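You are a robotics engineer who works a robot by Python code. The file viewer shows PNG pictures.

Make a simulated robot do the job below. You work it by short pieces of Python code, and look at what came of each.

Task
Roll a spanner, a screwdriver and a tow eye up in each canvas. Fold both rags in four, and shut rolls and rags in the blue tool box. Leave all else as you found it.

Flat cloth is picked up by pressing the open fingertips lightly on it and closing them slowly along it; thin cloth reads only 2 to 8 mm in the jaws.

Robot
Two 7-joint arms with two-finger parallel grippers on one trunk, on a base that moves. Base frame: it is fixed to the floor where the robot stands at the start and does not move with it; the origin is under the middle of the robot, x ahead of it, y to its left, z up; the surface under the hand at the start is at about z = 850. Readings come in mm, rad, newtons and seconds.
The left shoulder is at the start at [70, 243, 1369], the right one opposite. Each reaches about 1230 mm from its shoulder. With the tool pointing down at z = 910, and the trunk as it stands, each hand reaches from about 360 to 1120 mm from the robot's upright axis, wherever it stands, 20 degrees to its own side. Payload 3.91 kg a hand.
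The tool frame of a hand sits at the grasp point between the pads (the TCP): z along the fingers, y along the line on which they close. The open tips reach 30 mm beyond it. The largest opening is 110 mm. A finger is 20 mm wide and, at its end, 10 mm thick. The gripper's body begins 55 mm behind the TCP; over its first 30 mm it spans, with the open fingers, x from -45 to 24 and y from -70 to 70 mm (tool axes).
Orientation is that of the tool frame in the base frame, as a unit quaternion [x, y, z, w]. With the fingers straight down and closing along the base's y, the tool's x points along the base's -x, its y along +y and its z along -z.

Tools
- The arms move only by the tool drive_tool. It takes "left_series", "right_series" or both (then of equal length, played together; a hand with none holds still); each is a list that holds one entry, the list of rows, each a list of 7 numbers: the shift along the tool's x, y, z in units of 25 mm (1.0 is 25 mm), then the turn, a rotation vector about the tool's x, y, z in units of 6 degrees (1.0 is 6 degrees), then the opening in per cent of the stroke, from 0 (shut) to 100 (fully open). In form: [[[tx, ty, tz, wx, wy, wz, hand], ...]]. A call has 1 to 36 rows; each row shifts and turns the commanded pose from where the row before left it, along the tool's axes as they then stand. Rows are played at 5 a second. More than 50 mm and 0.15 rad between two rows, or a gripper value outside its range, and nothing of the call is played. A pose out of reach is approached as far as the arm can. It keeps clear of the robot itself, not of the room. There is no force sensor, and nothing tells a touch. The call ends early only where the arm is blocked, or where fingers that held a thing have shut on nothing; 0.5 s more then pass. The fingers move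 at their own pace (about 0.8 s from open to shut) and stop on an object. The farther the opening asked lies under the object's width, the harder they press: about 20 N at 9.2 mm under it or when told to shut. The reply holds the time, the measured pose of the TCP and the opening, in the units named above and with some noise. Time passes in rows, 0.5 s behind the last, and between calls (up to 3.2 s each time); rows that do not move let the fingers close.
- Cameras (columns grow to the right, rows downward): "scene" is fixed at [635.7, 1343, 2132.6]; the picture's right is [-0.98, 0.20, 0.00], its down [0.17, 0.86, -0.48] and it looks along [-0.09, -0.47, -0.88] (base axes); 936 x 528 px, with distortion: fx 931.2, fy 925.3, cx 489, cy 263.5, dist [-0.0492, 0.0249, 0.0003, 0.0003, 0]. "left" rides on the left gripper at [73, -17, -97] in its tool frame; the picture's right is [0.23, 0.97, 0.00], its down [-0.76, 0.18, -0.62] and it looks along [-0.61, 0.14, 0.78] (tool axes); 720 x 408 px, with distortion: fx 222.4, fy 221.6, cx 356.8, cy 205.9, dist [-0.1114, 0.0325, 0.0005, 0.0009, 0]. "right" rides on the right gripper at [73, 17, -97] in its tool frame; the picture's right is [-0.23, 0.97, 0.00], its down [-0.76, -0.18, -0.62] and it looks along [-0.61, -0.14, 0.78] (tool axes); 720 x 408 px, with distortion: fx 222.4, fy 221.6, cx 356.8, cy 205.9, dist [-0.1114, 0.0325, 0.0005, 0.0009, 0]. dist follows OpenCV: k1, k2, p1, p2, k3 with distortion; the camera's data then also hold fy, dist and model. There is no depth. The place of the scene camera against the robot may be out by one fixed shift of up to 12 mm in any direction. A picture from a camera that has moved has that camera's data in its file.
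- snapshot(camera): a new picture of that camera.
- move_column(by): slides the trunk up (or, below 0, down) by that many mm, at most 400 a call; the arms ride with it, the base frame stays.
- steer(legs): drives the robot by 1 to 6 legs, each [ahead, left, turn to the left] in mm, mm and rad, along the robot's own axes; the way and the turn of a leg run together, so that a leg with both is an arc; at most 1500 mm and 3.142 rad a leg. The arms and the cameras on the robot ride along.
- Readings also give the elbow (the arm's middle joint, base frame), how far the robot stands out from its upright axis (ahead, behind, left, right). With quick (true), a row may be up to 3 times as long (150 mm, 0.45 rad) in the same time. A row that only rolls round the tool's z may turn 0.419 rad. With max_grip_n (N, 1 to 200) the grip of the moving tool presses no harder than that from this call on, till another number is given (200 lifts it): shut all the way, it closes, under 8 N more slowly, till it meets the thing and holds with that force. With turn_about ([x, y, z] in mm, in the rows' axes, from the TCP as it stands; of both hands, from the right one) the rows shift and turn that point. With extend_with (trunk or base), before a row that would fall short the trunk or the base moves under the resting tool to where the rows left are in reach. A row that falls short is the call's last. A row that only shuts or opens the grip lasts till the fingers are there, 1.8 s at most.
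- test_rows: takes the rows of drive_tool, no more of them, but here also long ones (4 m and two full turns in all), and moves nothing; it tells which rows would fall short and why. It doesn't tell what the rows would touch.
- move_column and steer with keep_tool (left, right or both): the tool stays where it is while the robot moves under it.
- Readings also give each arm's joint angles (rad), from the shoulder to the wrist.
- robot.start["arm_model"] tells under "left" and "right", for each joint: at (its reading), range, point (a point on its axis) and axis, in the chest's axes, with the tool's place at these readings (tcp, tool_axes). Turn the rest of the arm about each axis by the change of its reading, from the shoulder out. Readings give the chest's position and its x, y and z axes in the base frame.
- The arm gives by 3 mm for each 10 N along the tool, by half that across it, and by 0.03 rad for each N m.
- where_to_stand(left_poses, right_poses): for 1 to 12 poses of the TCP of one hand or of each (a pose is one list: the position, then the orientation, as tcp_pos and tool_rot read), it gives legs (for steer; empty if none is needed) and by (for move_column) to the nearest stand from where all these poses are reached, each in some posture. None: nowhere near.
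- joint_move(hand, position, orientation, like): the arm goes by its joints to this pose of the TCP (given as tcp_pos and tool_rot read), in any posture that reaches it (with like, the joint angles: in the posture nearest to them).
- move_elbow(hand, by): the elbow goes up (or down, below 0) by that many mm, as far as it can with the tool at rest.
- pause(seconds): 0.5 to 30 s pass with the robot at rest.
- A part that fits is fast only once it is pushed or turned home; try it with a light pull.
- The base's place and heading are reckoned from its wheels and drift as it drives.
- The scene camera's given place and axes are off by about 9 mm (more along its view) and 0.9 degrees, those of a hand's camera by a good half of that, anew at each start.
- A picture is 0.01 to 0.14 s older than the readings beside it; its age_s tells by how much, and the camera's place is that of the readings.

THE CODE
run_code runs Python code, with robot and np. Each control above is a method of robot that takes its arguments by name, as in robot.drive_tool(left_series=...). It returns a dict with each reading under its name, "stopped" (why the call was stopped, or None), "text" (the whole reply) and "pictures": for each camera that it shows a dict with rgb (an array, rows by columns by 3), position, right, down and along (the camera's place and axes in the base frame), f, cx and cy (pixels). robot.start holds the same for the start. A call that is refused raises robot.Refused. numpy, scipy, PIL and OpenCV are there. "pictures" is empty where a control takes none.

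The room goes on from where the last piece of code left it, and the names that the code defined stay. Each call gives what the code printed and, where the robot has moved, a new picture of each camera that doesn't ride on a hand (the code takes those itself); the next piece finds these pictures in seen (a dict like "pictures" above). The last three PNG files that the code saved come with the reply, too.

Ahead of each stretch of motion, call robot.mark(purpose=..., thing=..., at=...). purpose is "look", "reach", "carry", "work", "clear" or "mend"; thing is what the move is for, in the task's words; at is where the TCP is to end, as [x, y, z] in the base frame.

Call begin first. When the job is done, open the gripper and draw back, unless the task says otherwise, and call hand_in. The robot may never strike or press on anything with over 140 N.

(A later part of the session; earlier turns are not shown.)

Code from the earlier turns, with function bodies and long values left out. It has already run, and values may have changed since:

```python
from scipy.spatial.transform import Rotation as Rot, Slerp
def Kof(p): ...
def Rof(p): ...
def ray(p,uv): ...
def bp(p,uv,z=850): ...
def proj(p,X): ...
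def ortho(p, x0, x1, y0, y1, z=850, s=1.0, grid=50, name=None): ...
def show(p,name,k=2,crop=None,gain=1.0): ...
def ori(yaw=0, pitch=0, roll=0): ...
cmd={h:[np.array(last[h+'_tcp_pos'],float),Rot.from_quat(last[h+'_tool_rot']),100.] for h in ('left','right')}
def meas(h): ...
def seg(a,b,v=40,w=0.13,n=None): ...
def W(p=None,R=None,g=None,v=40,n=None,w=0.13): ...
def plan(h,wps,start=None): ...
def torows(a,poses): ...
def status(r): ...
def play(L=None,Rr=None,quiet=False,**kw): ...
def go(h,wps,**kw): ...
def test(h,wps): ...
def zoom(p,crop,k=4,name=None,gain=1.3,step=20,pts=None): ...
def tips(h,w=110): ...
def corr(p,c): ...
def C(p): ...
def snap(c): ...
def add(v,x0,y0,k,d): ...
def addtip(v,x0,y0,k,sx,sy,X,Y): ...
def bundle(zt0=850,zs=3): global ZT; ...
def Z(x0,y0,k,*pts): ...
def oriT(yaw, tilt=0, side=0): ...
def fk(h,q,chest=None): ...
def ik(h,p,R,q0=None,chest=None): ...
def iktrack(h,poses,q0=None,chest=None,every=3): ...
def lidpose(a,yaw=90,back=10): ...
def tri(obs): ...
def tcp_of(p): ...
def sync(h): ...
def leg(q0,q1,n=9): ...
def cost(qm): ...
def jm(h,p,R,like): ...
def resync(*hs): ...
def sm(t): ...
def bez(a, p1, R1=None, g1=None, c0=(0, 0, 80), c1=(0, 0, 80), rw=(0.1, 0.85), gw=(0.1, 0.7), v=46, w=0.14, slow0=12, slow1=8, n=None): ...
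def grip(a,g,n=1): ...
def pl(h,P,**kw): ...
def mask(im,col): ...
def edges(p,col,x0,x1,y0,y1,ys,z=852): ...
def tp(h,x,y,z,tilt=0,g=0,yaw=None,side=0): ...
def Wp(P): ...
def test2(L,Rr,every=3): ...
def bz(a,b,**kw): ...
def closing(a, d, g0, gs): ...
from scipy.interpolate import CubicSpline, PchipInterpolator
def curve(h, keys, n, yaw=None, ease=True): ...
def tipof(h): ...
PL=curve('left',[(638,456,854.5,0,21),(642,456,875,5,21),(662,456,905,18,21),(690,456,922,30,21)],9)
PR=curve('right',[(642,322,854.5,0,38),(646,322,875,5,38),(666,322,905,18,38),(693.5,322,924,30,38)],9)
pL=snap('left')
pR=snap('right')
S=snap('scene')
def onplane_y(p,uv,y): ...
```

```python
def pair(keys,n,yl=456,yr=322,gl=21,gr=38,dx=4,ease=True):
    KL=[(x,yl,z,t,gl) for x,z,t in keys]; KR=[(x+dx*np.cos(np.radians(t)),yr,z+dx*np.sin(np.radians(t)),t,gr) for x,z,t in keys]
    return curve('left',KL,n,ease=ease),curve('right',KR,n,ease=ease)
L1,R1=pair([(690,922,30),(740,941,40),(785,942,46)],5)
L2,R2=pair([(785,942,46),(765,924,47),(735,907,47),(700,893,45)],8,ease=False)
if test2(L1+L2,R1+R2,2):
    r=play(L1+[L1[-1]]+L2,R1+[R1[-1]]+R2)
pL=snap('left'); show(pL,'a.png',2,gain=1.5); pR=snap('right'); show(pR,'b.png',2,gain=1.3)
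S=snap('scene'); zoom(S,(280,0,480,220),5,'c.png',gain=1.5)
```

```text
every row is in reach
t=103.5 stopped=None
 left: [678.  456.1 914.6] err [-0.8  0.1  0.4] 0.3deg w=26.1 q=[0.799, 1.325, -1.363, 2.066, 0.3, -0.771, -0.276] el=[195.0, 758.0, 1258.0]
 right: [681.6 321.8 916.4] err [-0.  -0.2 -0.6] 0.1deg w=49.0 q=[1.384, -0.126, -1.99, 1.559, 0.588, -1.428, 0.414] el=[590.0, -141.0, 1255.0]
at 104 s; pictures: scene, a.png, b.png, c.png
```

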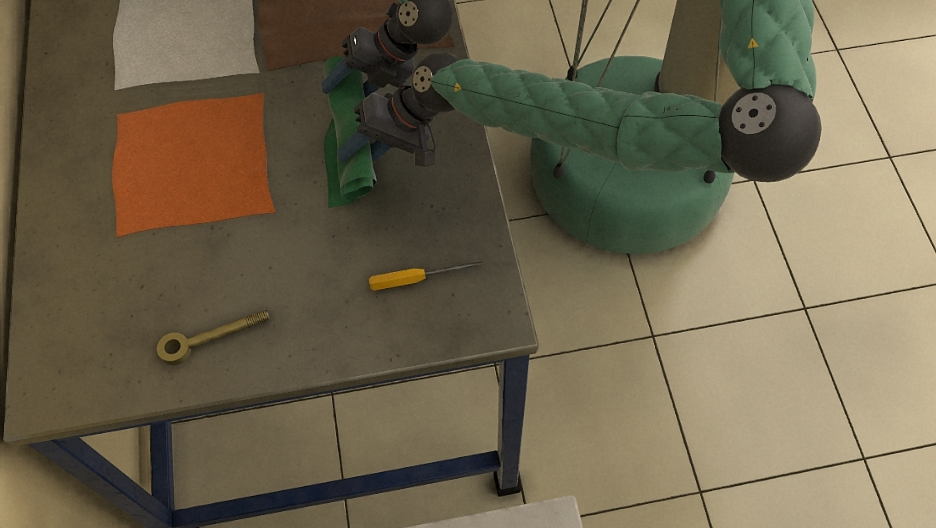

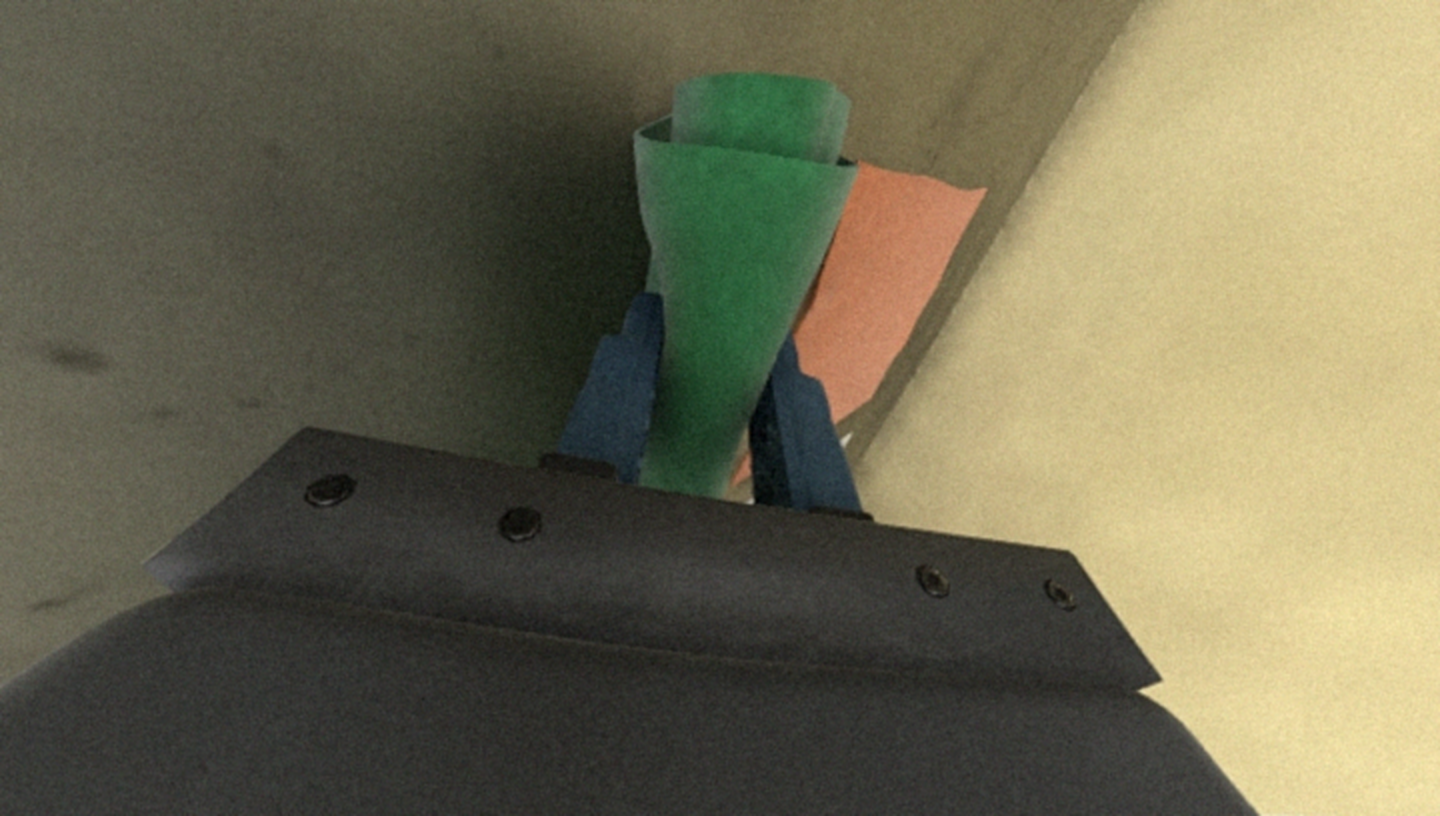

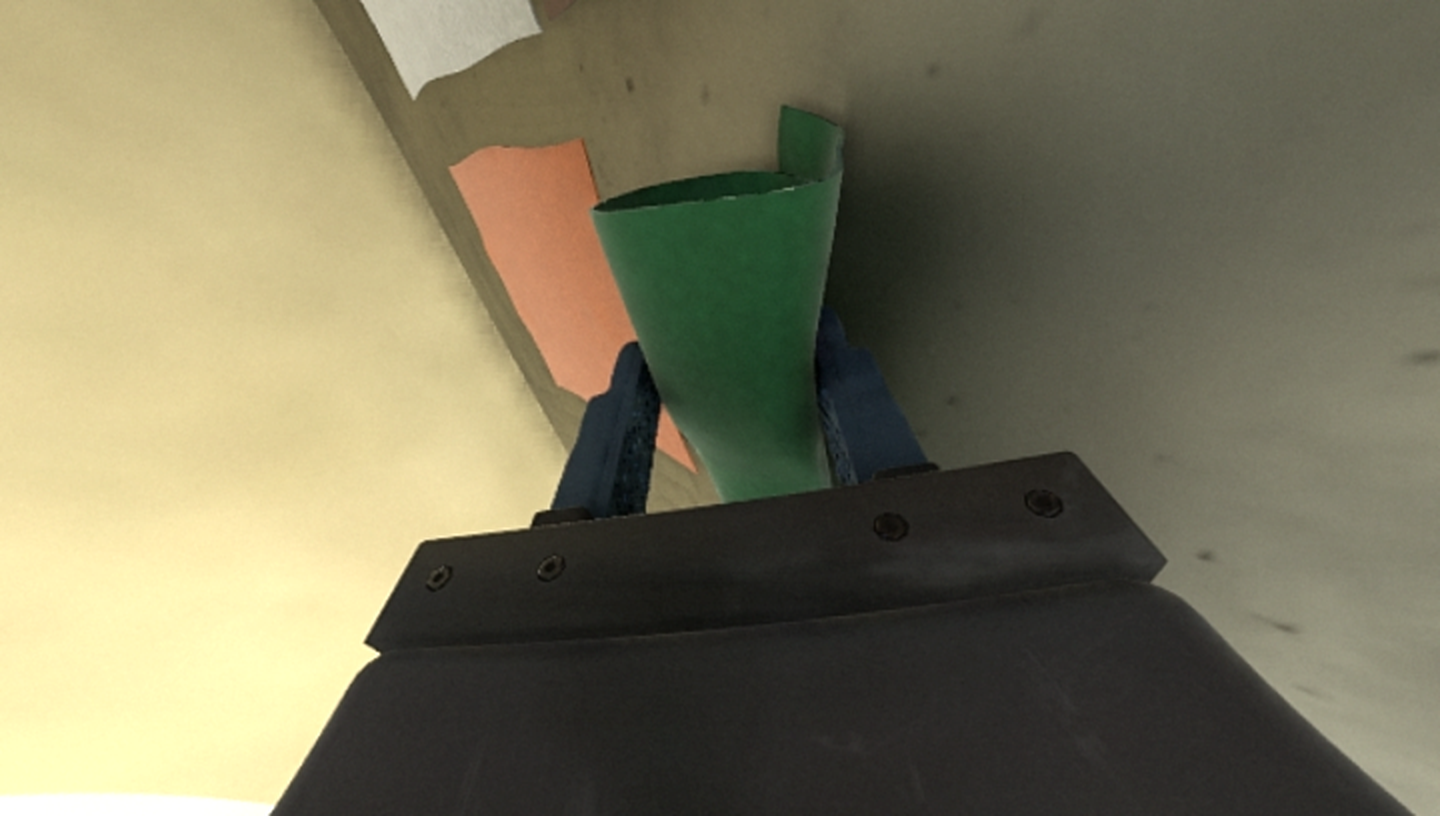

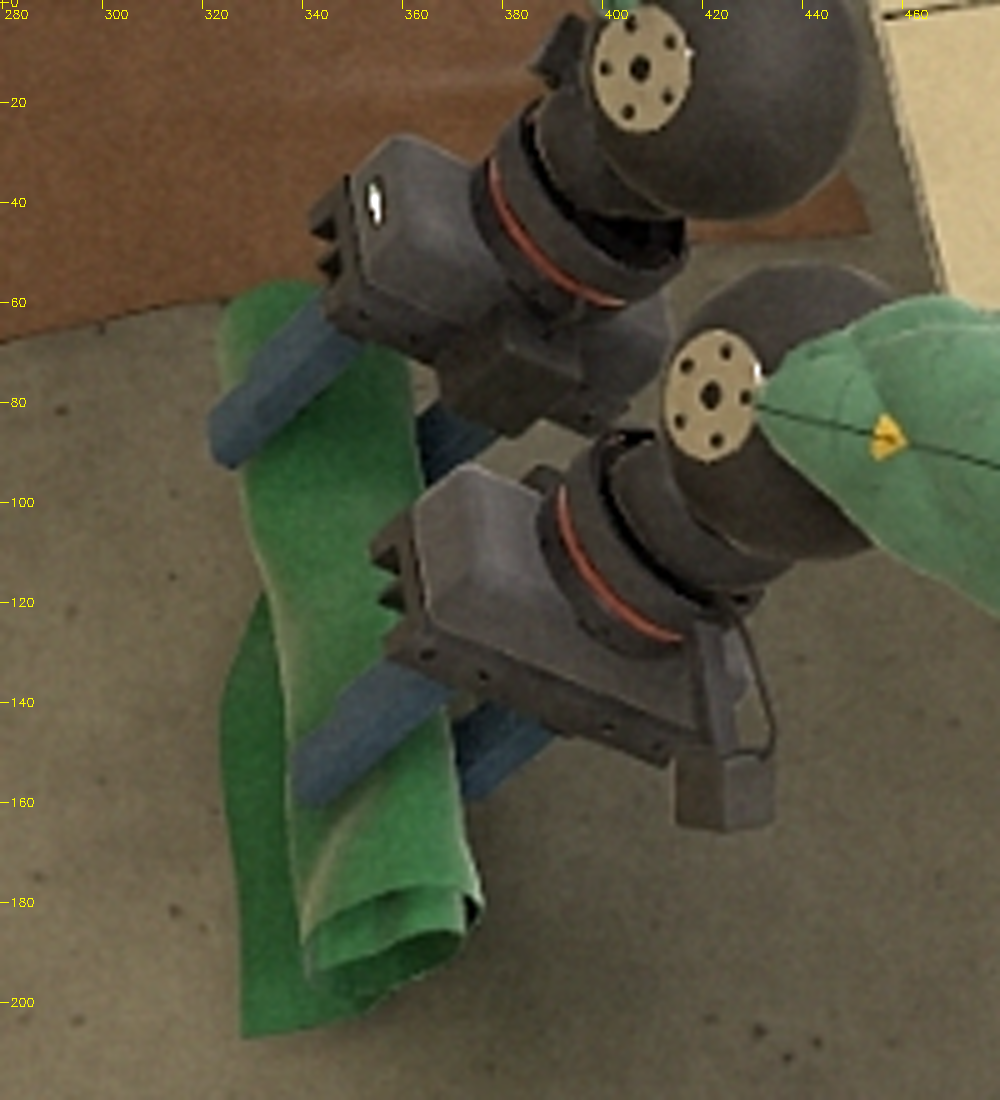

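```python
L1,R1=pair([(700,893,45),(670,881,31),(648,869,15),(638,858,0)],8)
r=play(L1,R1)
pL=snap('left'); show(pL,'a.png',2,gain=1.5); pR=snap('right'); show(pR,'b.png',2,gain=1.3)
S=snap('scene'); zoom(S,(280,0,480,220),5,'c.png',gain=1.5)
```

```text
t=105.9 stopped=None
 left: [638.  455.7 889.6] err [ 0.  -0.3  1.6] 0.5deg w=26.3 q=[1.005, 1.227, -1.45, 1.918, 1.241, -1.248, -0.84] el=[256.0, 739.0, 1257.0]
 right: [641.3 321.8 888.8] err [-0.7 -0.2  0.8] 0.5deg w=49.0 q=[1.26, -0.065, -1.758, 1.415, 1.272, -1.353, -0.033] el=[579.0, -171.0, 1198.0]
at 106 s; pictures: scene, a.png, b.png, c.png
```

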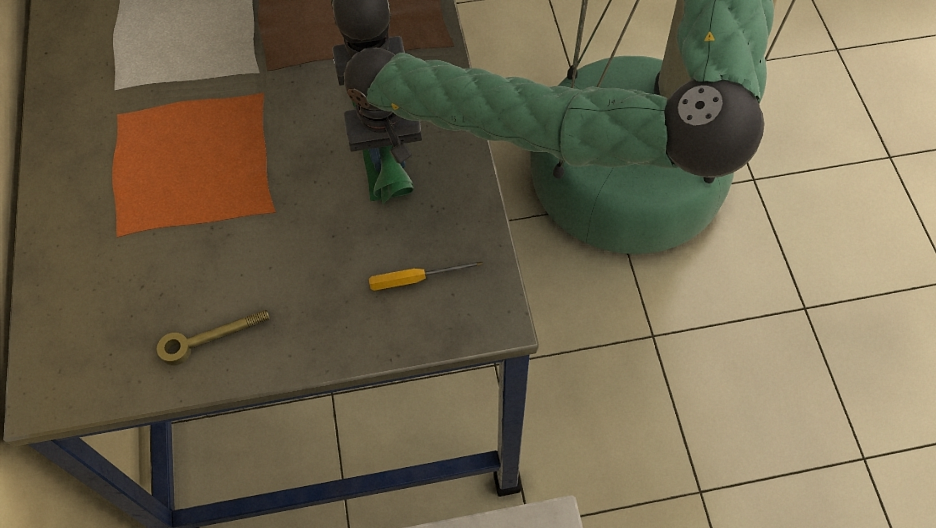

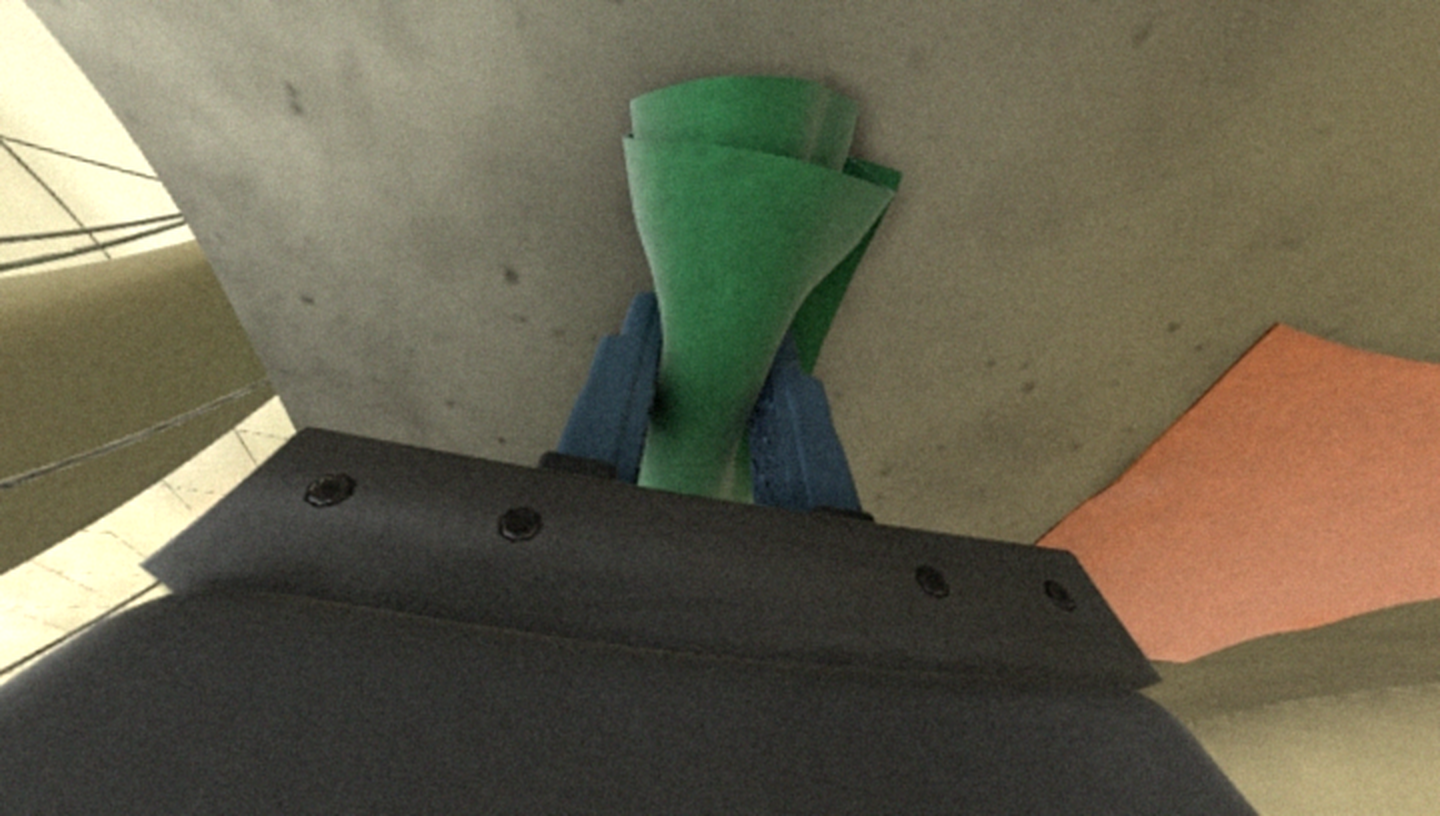

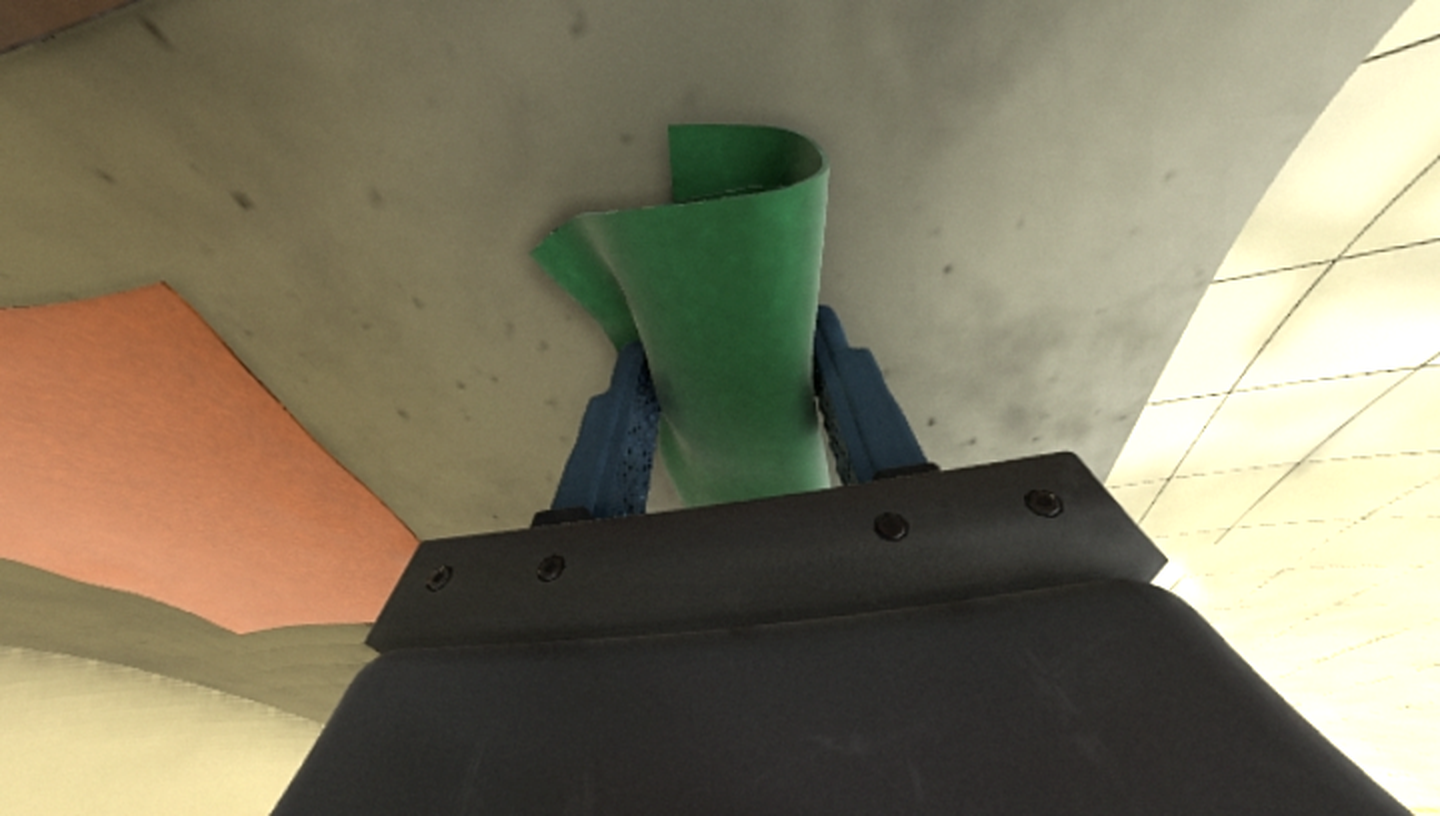

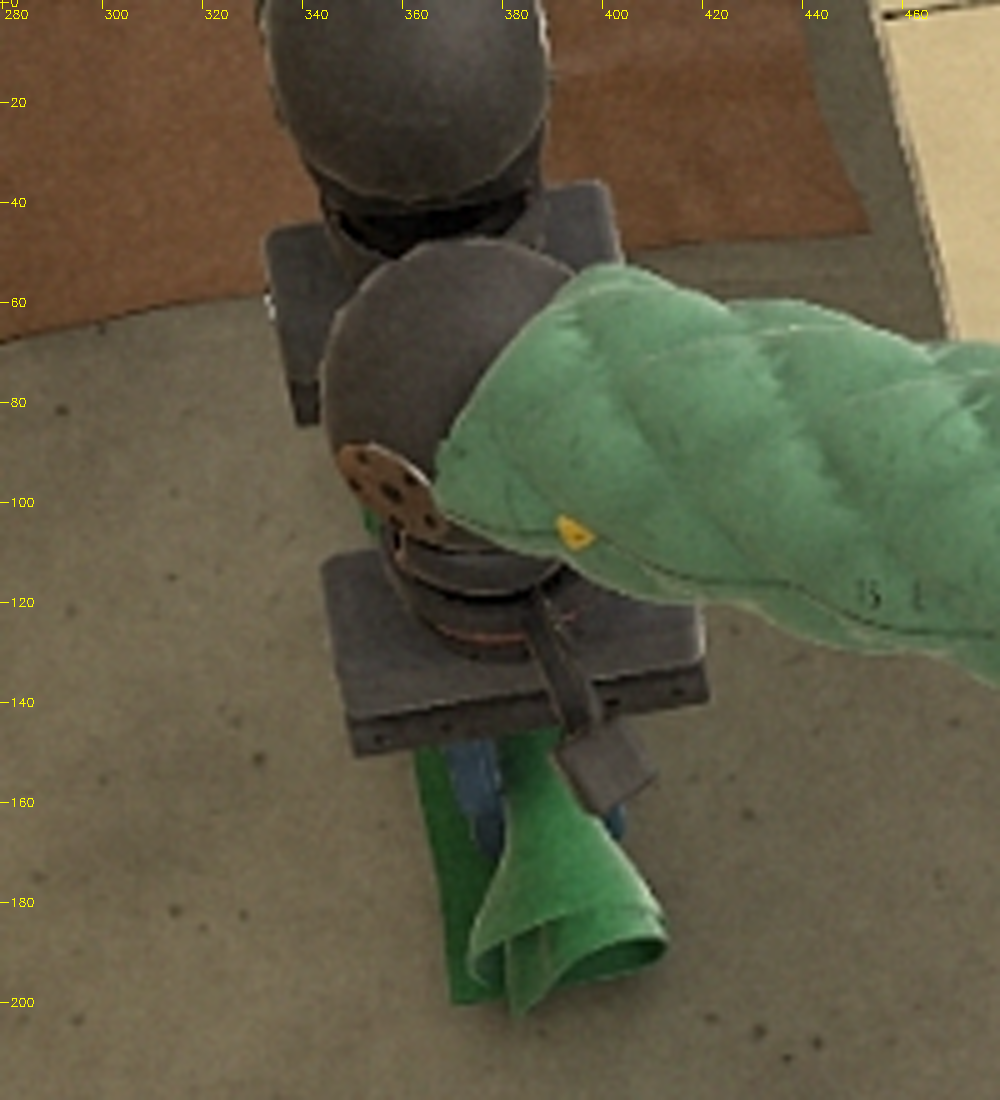

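```python
robot.mark(purpose='clear',thing='canvas roll (green)',at=[638,456,950])
PL=[tp('left',638,456,859,0,45),tp('left',638,456,861,0,66),tp('left',638,456,872,0,76),tp('left',640,454,895,0,76)]
PR=[tp('right',642,322,859,0,66),tp('right',642,322,861,0,84),tp('right',642,322,872,0,90),tp('right',640,320,895,0,90)]
PR2=bez(PR[-1],[530,-190,1085],oriT(90,0,10),44,c0=(0,-20,130),c1=(20,150,0),slow0=35,slow1=20)
bl=tp('left',897,0,935,0,44,side=-28)
PL2=bz(PL[-1],bl,c0=(0,0,120),c1=(0,130,60),slow0=25,slow1=15,n=len(PR2)+3)
if test2(PL+PL2,PR+PR2,2):
    r=play(PL,PR,quiet=True)
    robot.mark(purpose='reach',thing='spanner behind the box',at=[897,-86,876])
    r=play(PL2,PR2)
    pL=snap('left'); show(pL,'a.png',2,gain=1.5)
    ortho(pL,800,980,-320,20,z=854,s=4,grid=20,name='b.png')
    S=snap('scene'); zoom(S,(280,0,480,220),5,'c.png',gain=1.5)
```

```text
every row is in reach
t=111.7 stopped=None
 left: [896.5  14.3 961.6] err [-0.5  0.2  0.1] 0.2deg w=45.7 q=[1.136, 0.466, -1.309, 1.351, 1.524, -1.176, -0.812] el=[527.0, 453.0, 1168.0]
 right: [ 530.9 -190.3 1083.5] err [ 0.9 -0.3 -1.5] 0.3deg w=45.4 q=[1.403, 1.058, -1.613, 2.375, 1.415, -1.328, -0.251] el=[363.0, -696.0, 1319.0]
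at 112 s; pictures: scene, a.png, b.png, c.png
```

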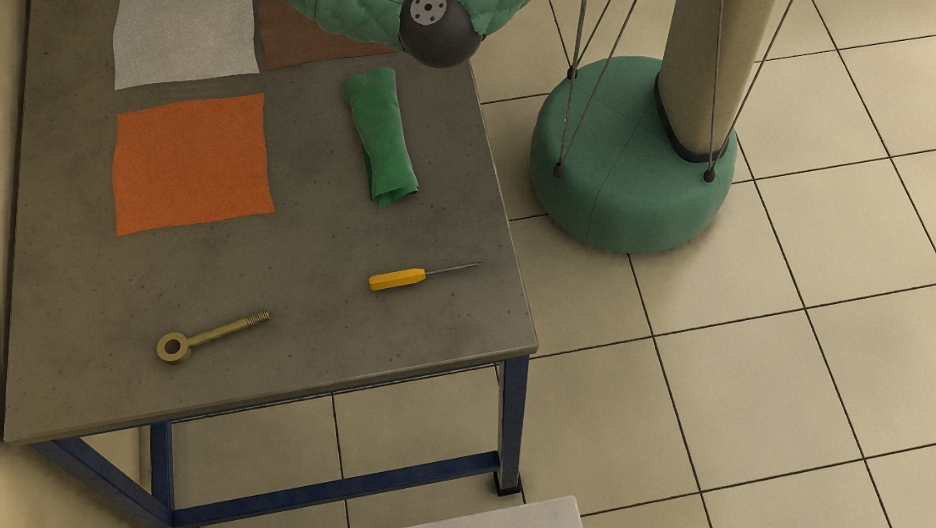

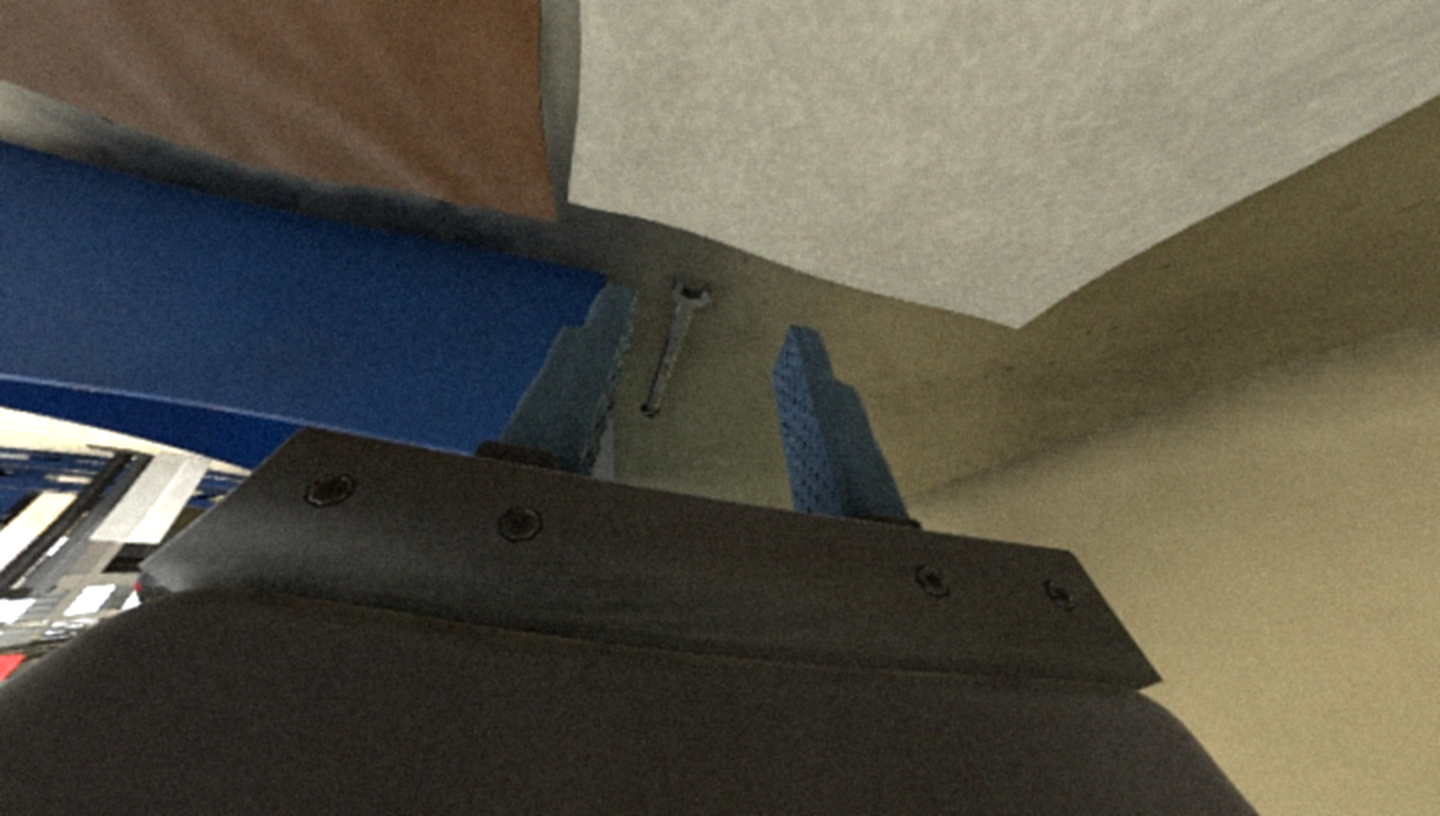

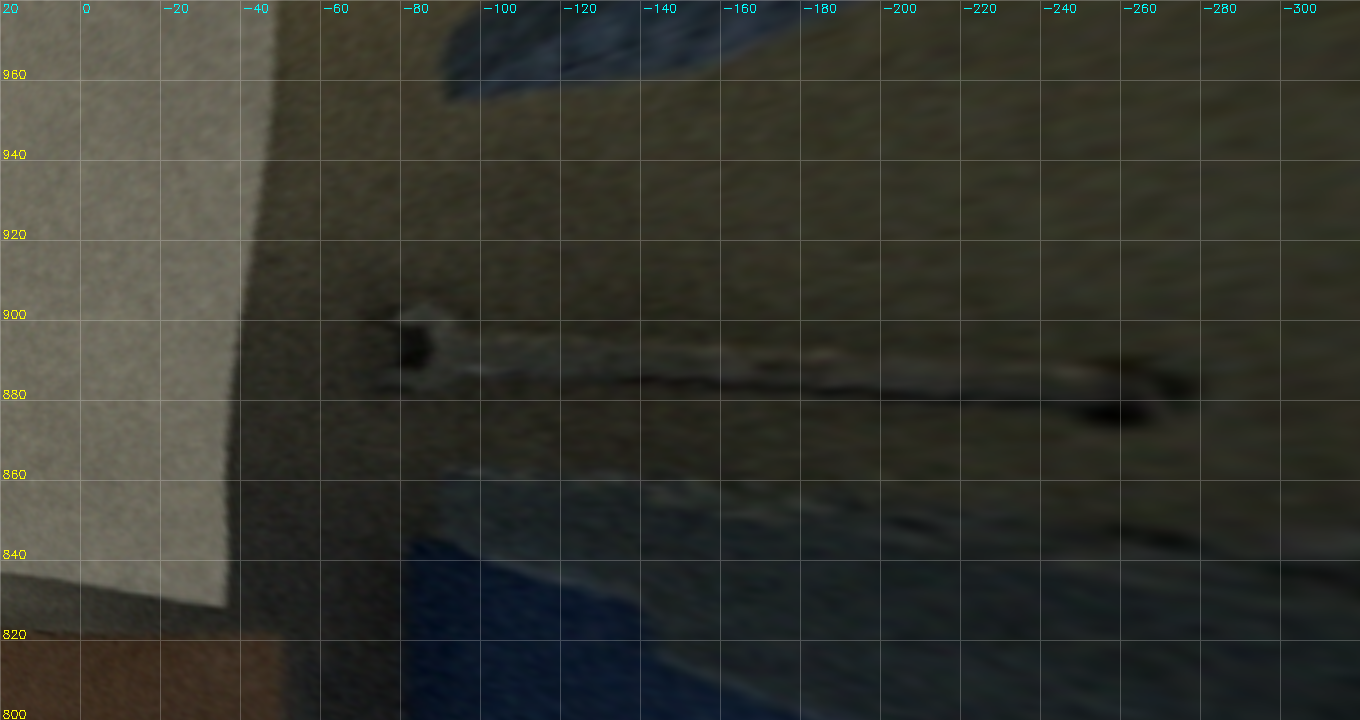

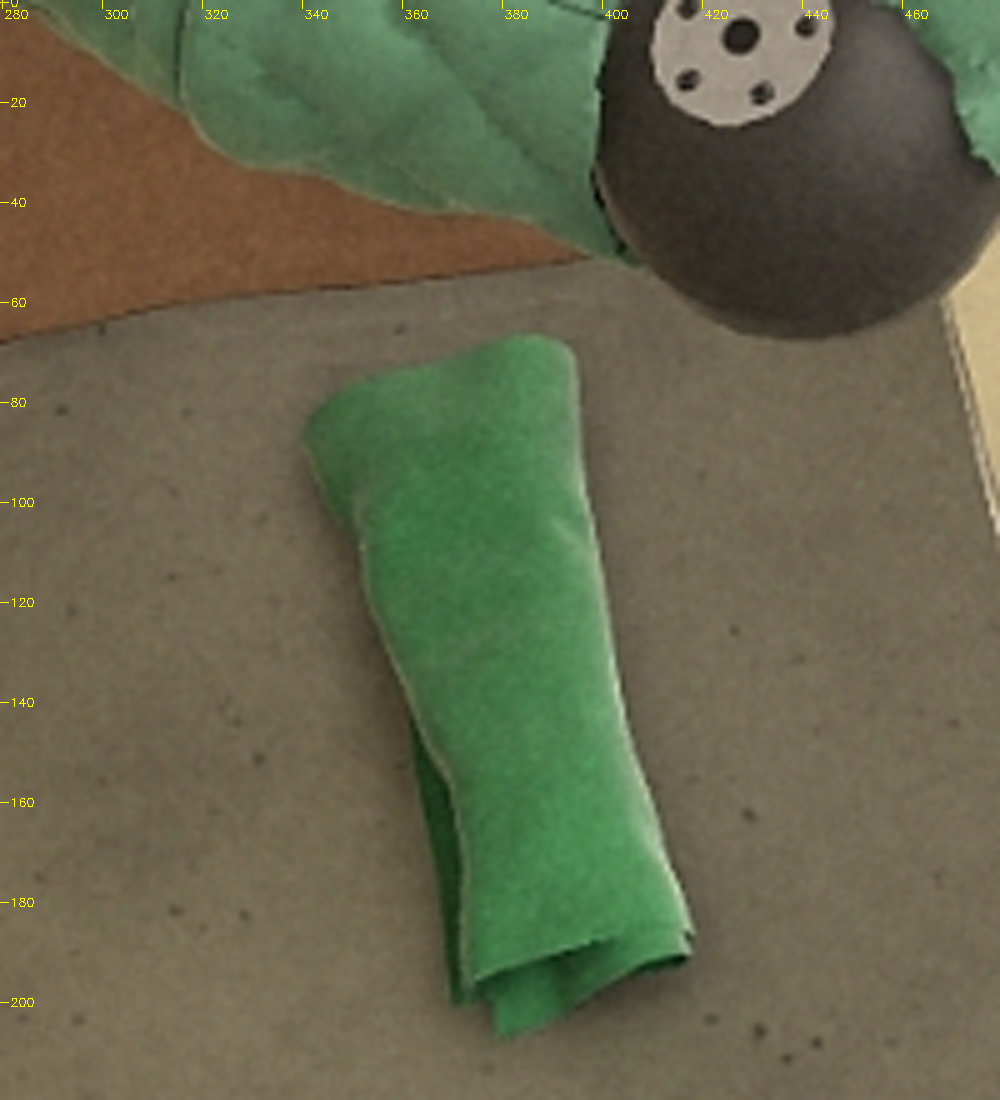

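```python
resync()
def tq(x,y,z,R,g): return [np.array([x,y,z],float)-R.apply([0,0,30]),R,g/1.1]
def Rz(a): return Rot.from_euler('z',a,degrees=True)
Rs=Rz(-5)*oriT(-90,0,-44)
b=tq(892,-98,868,Rs,34)
P=bz(cmd['left'],b,c0=(0,-20,-30),c1=(0,35,25),slow0=20,slow1=8,rw=(0,.7))
r=pl('left',P)
pL=snap('left'); show(pL,'a.png',2,gain=1.6)
ortho(pL,800,980,-320,20,z=854,s=4,grid=20,name='b.png')
pR=snap('right'); show(pR,'c.png',2,gain=1.3)
```

```text
t=113.8 stopped=None
 left: [893.7 -78.5 889.5] err [-0.1 -1.3 -0.1] 0.2deg w=33.7 q=[0.995, 0.318, -1.213, 1.168, 1.677, -1.044, -1.1] el=[517.0, 379.0, 1095.0]
 right: [ 530.8 -190.7 1084.1] err [-0.1 -0.4  0.6] 0.2deg w=45.4 q=[1.405, 1.058, -1.611, 2.377, 1.417, -1.33, -0.25] el=[363.0, -695.0, 1319.0]
at 114 s; pictures: scene, a.png, b.png, c.png
```

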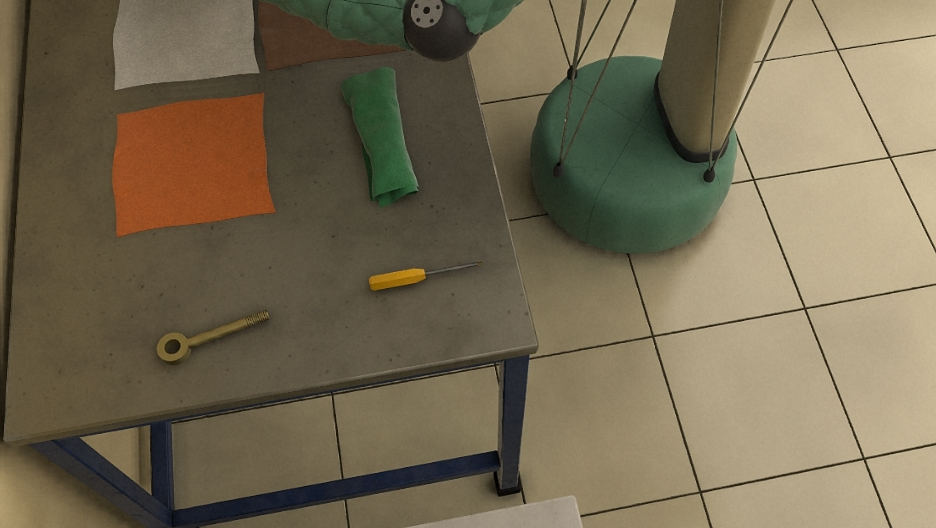

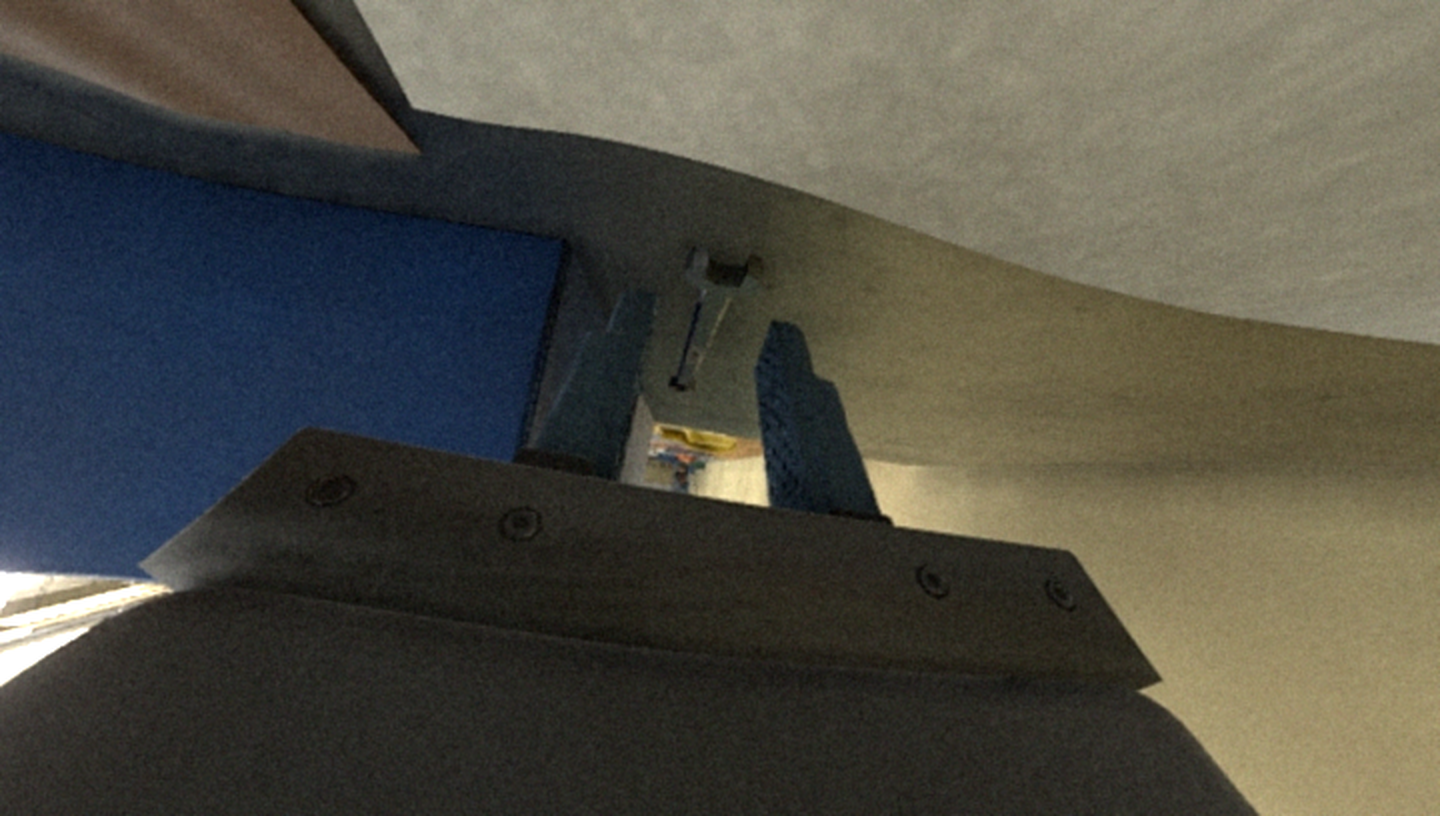

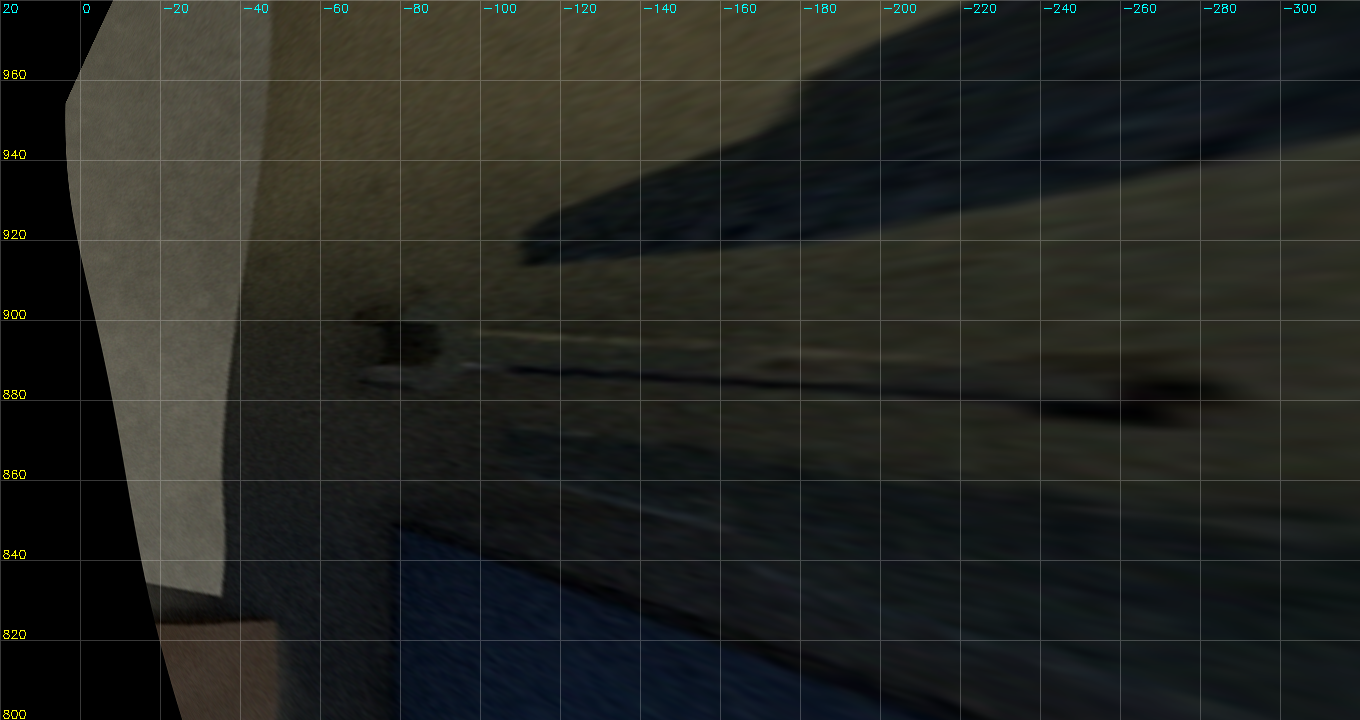

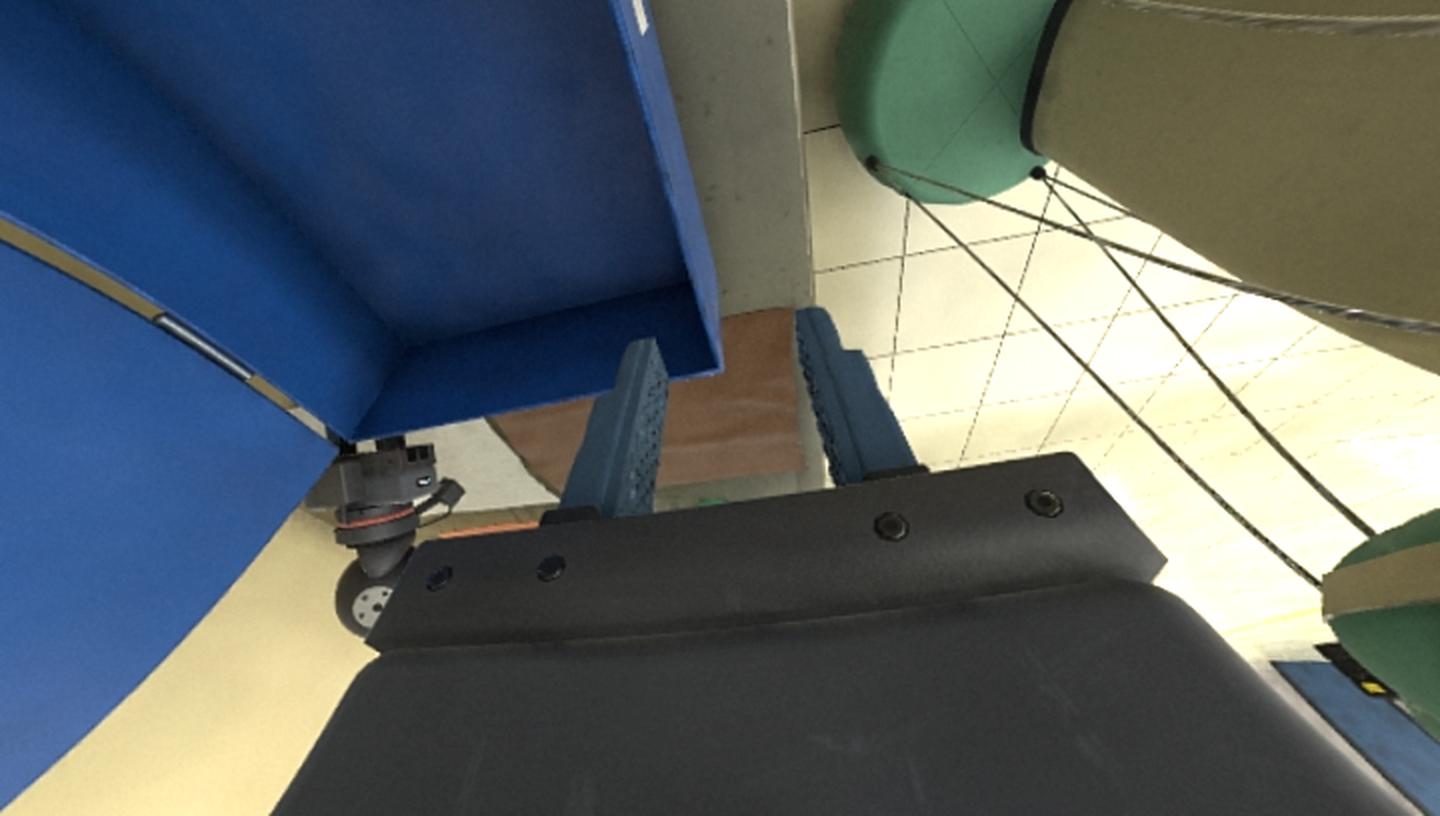

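```python
resync('left')
P=[tq(891.8,-109,863,Rs,30),tq(891.4,-114,858.5,Rs,28),tq(891.4,-114,856.2,Rs,28)]
r=pl('left',P)
r=go('left',[W(g=0,n=1)],max_grip_n=60)
robot.mark(purpose='carry',thing='spanner',at=[650,180,885])
P=[tq(891.6,-112,860,Rs,0),tq(892,-106,868,Rs,0),tq(893,-92,878,Rs,0)]
r=pl('left',P)
pL=snap('left'); show(pL,'a.png',2,gain=1.8)
```

```text
t=114.9 stopped=None
 left: [893.1 -92.2 878.4] err [-0.1  1.   0.6] 0.2deg w=27.7 q=[0.988, 0.291, -1.215, 1.14, 1.667, -1.035, -1.107] el=[518.0, 365.0, 1089.0]
 right: [ 530.7 -190.3 1084.2] err [-0.2  0.   0.7] 0.2deg w=45.4 q=[1.405, 1.058, -1.611, 2.377, 1.417, -1.33, -0.25] el=[364.0, -695.0, 1319.0]
t=116.0 stopped=None
 left: [892.8 -92.8 878.5] err [-0.4  0.4  0.7] 0.3deg w=9.2 q=[0.988, 0.291, -1.215, 1.141, 1.667, -1.035, -1.103] el=[518.0, 365.0, 1089.0]
 right: [ 530.8 -190.6 1084.1] err [-0.1 -0.3  0.6] 0.2deg w=45.4 q=[1.405, 1.058, -1.611, 2.377, 1.417, -1.33, -0.25] el=[364.0, -695.0, 1319.0]
t=117.1 stopped=None
 left: [894.4 -70.2 900.5] err [-0.4  1.   0.9] 0.2deg w=9.2 q=[0.997, 0.332, -1.199, 1.185, 1.672, -1.061, -1.087] el=[516.0, 386.0, 1097.0]
 right: [ 530.6 -190.4 1084.3] err [-0.3 -0.1  0.8] 0.2deg w=45.4 q=[1.405, 1.058, -1.611, 2.377, 1.417, -1.33, -0.25] el=[363.0, -696.0, 1319.0]
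at 117 s; pictures: scene, a.png
```

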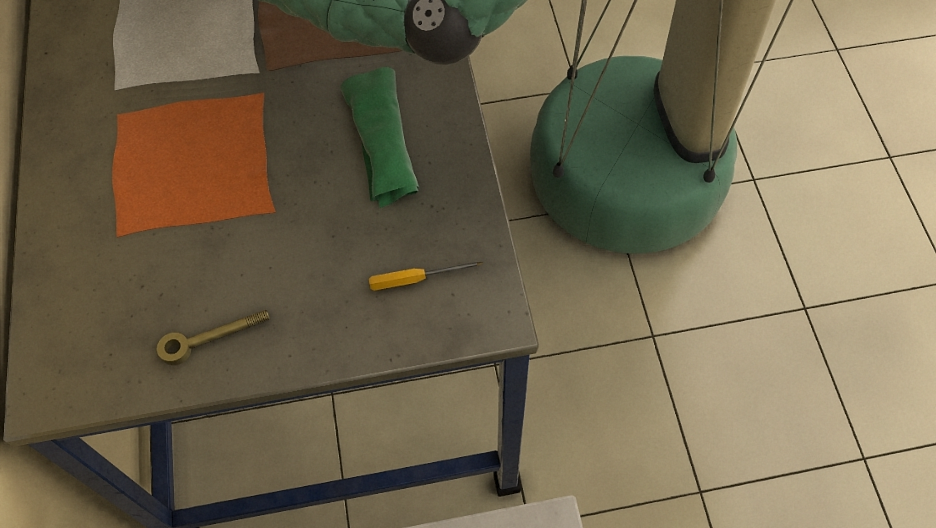

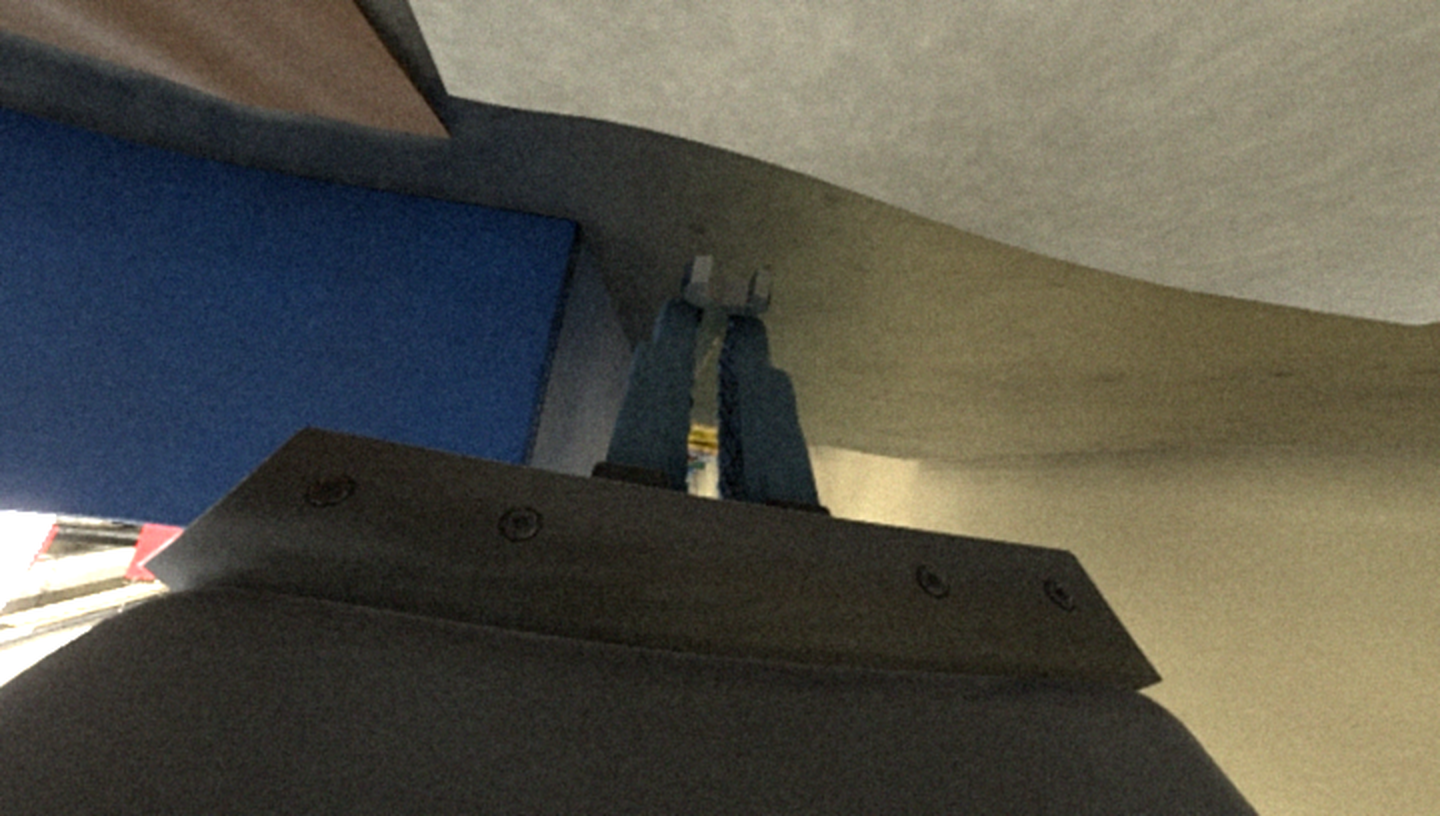

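```python
def curveq(keys,Rs_,n,ease=True):
    # keys rows: x,y,z,g of the fingertip centre ; Rs_: list of rotations ; timed by distance
    K=np.array(keys,float); d=np.linalg.norm(np.diff(K[:,:3],axis=0),axis=1)**0.7+1; t=np.r_[0,np.cumsum(d)]; t/=t[-1]
    f=CubicSpline(t,K[:,:3],bc_type='natural'); g=PchipInterpolator(t,K[:,3]); sl=Slerp(t,Rot.concatenate(Rs_))
    u=np.linspace(0,1,n+1)[1:]
    if ease: u=0.6*u+0.4*sm(u)
    return [tq(*f(s),sl(min(s,1)),float(g(s))) for s in u]
R44=oriT(-90,0,-44)
P=curveq([(893,-92,878,0),(903,20,897,0),(885,125,907,0),(770,152,912,0),(660,147,902,0),(621,144,880,0)],[Rs,Rs,Rz(-3)*R44,R44,R44,R44],17)
print(max(np.linalg.norm(P[i+1][0]-P[i][0]) for i in range(len(P)-1)))
P2=[tq(619,144,873,oriT(-90,0,-41),0),tq(619,143.5,866,oriT(-90,0,-37),0),tq(619,143,861.5,oriT(-90,0,-35),0),tq(619,143,860,oriT(-90,0,-34),0)]
if test2(P+P2,[cmd['right']],2):
    r=pl('left',P+P2)
pL=snap('left'); show(pL,'a.png',2,gain=1.6); pR=snap('right'); show(pR,'c.png',2,gain=1.3)
```

```text
40.66970190122062
every row is in reach
t=122.2 stopped=None
 left: [618.7 161.  885.4] err [-0.3  1.2  0.5] 0.5deg w=9.2 q=[0.773, 0.956, -1.246, 1.99, 1.41, -0.949, -0.721] el=[317.0, 664.0, 1133.0]
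 right: [ 530.7 -189.5 1084.3] err [-0.2  0.8  0.8] 0.2deg w=45.4 q=[1.405, 1.059, -1.611, 2.37, 1.421, -1.328, -0.257] el=[363.0, -696.0, 1318.0]
at 122 s; pictures: scene, a.png, c.png
```

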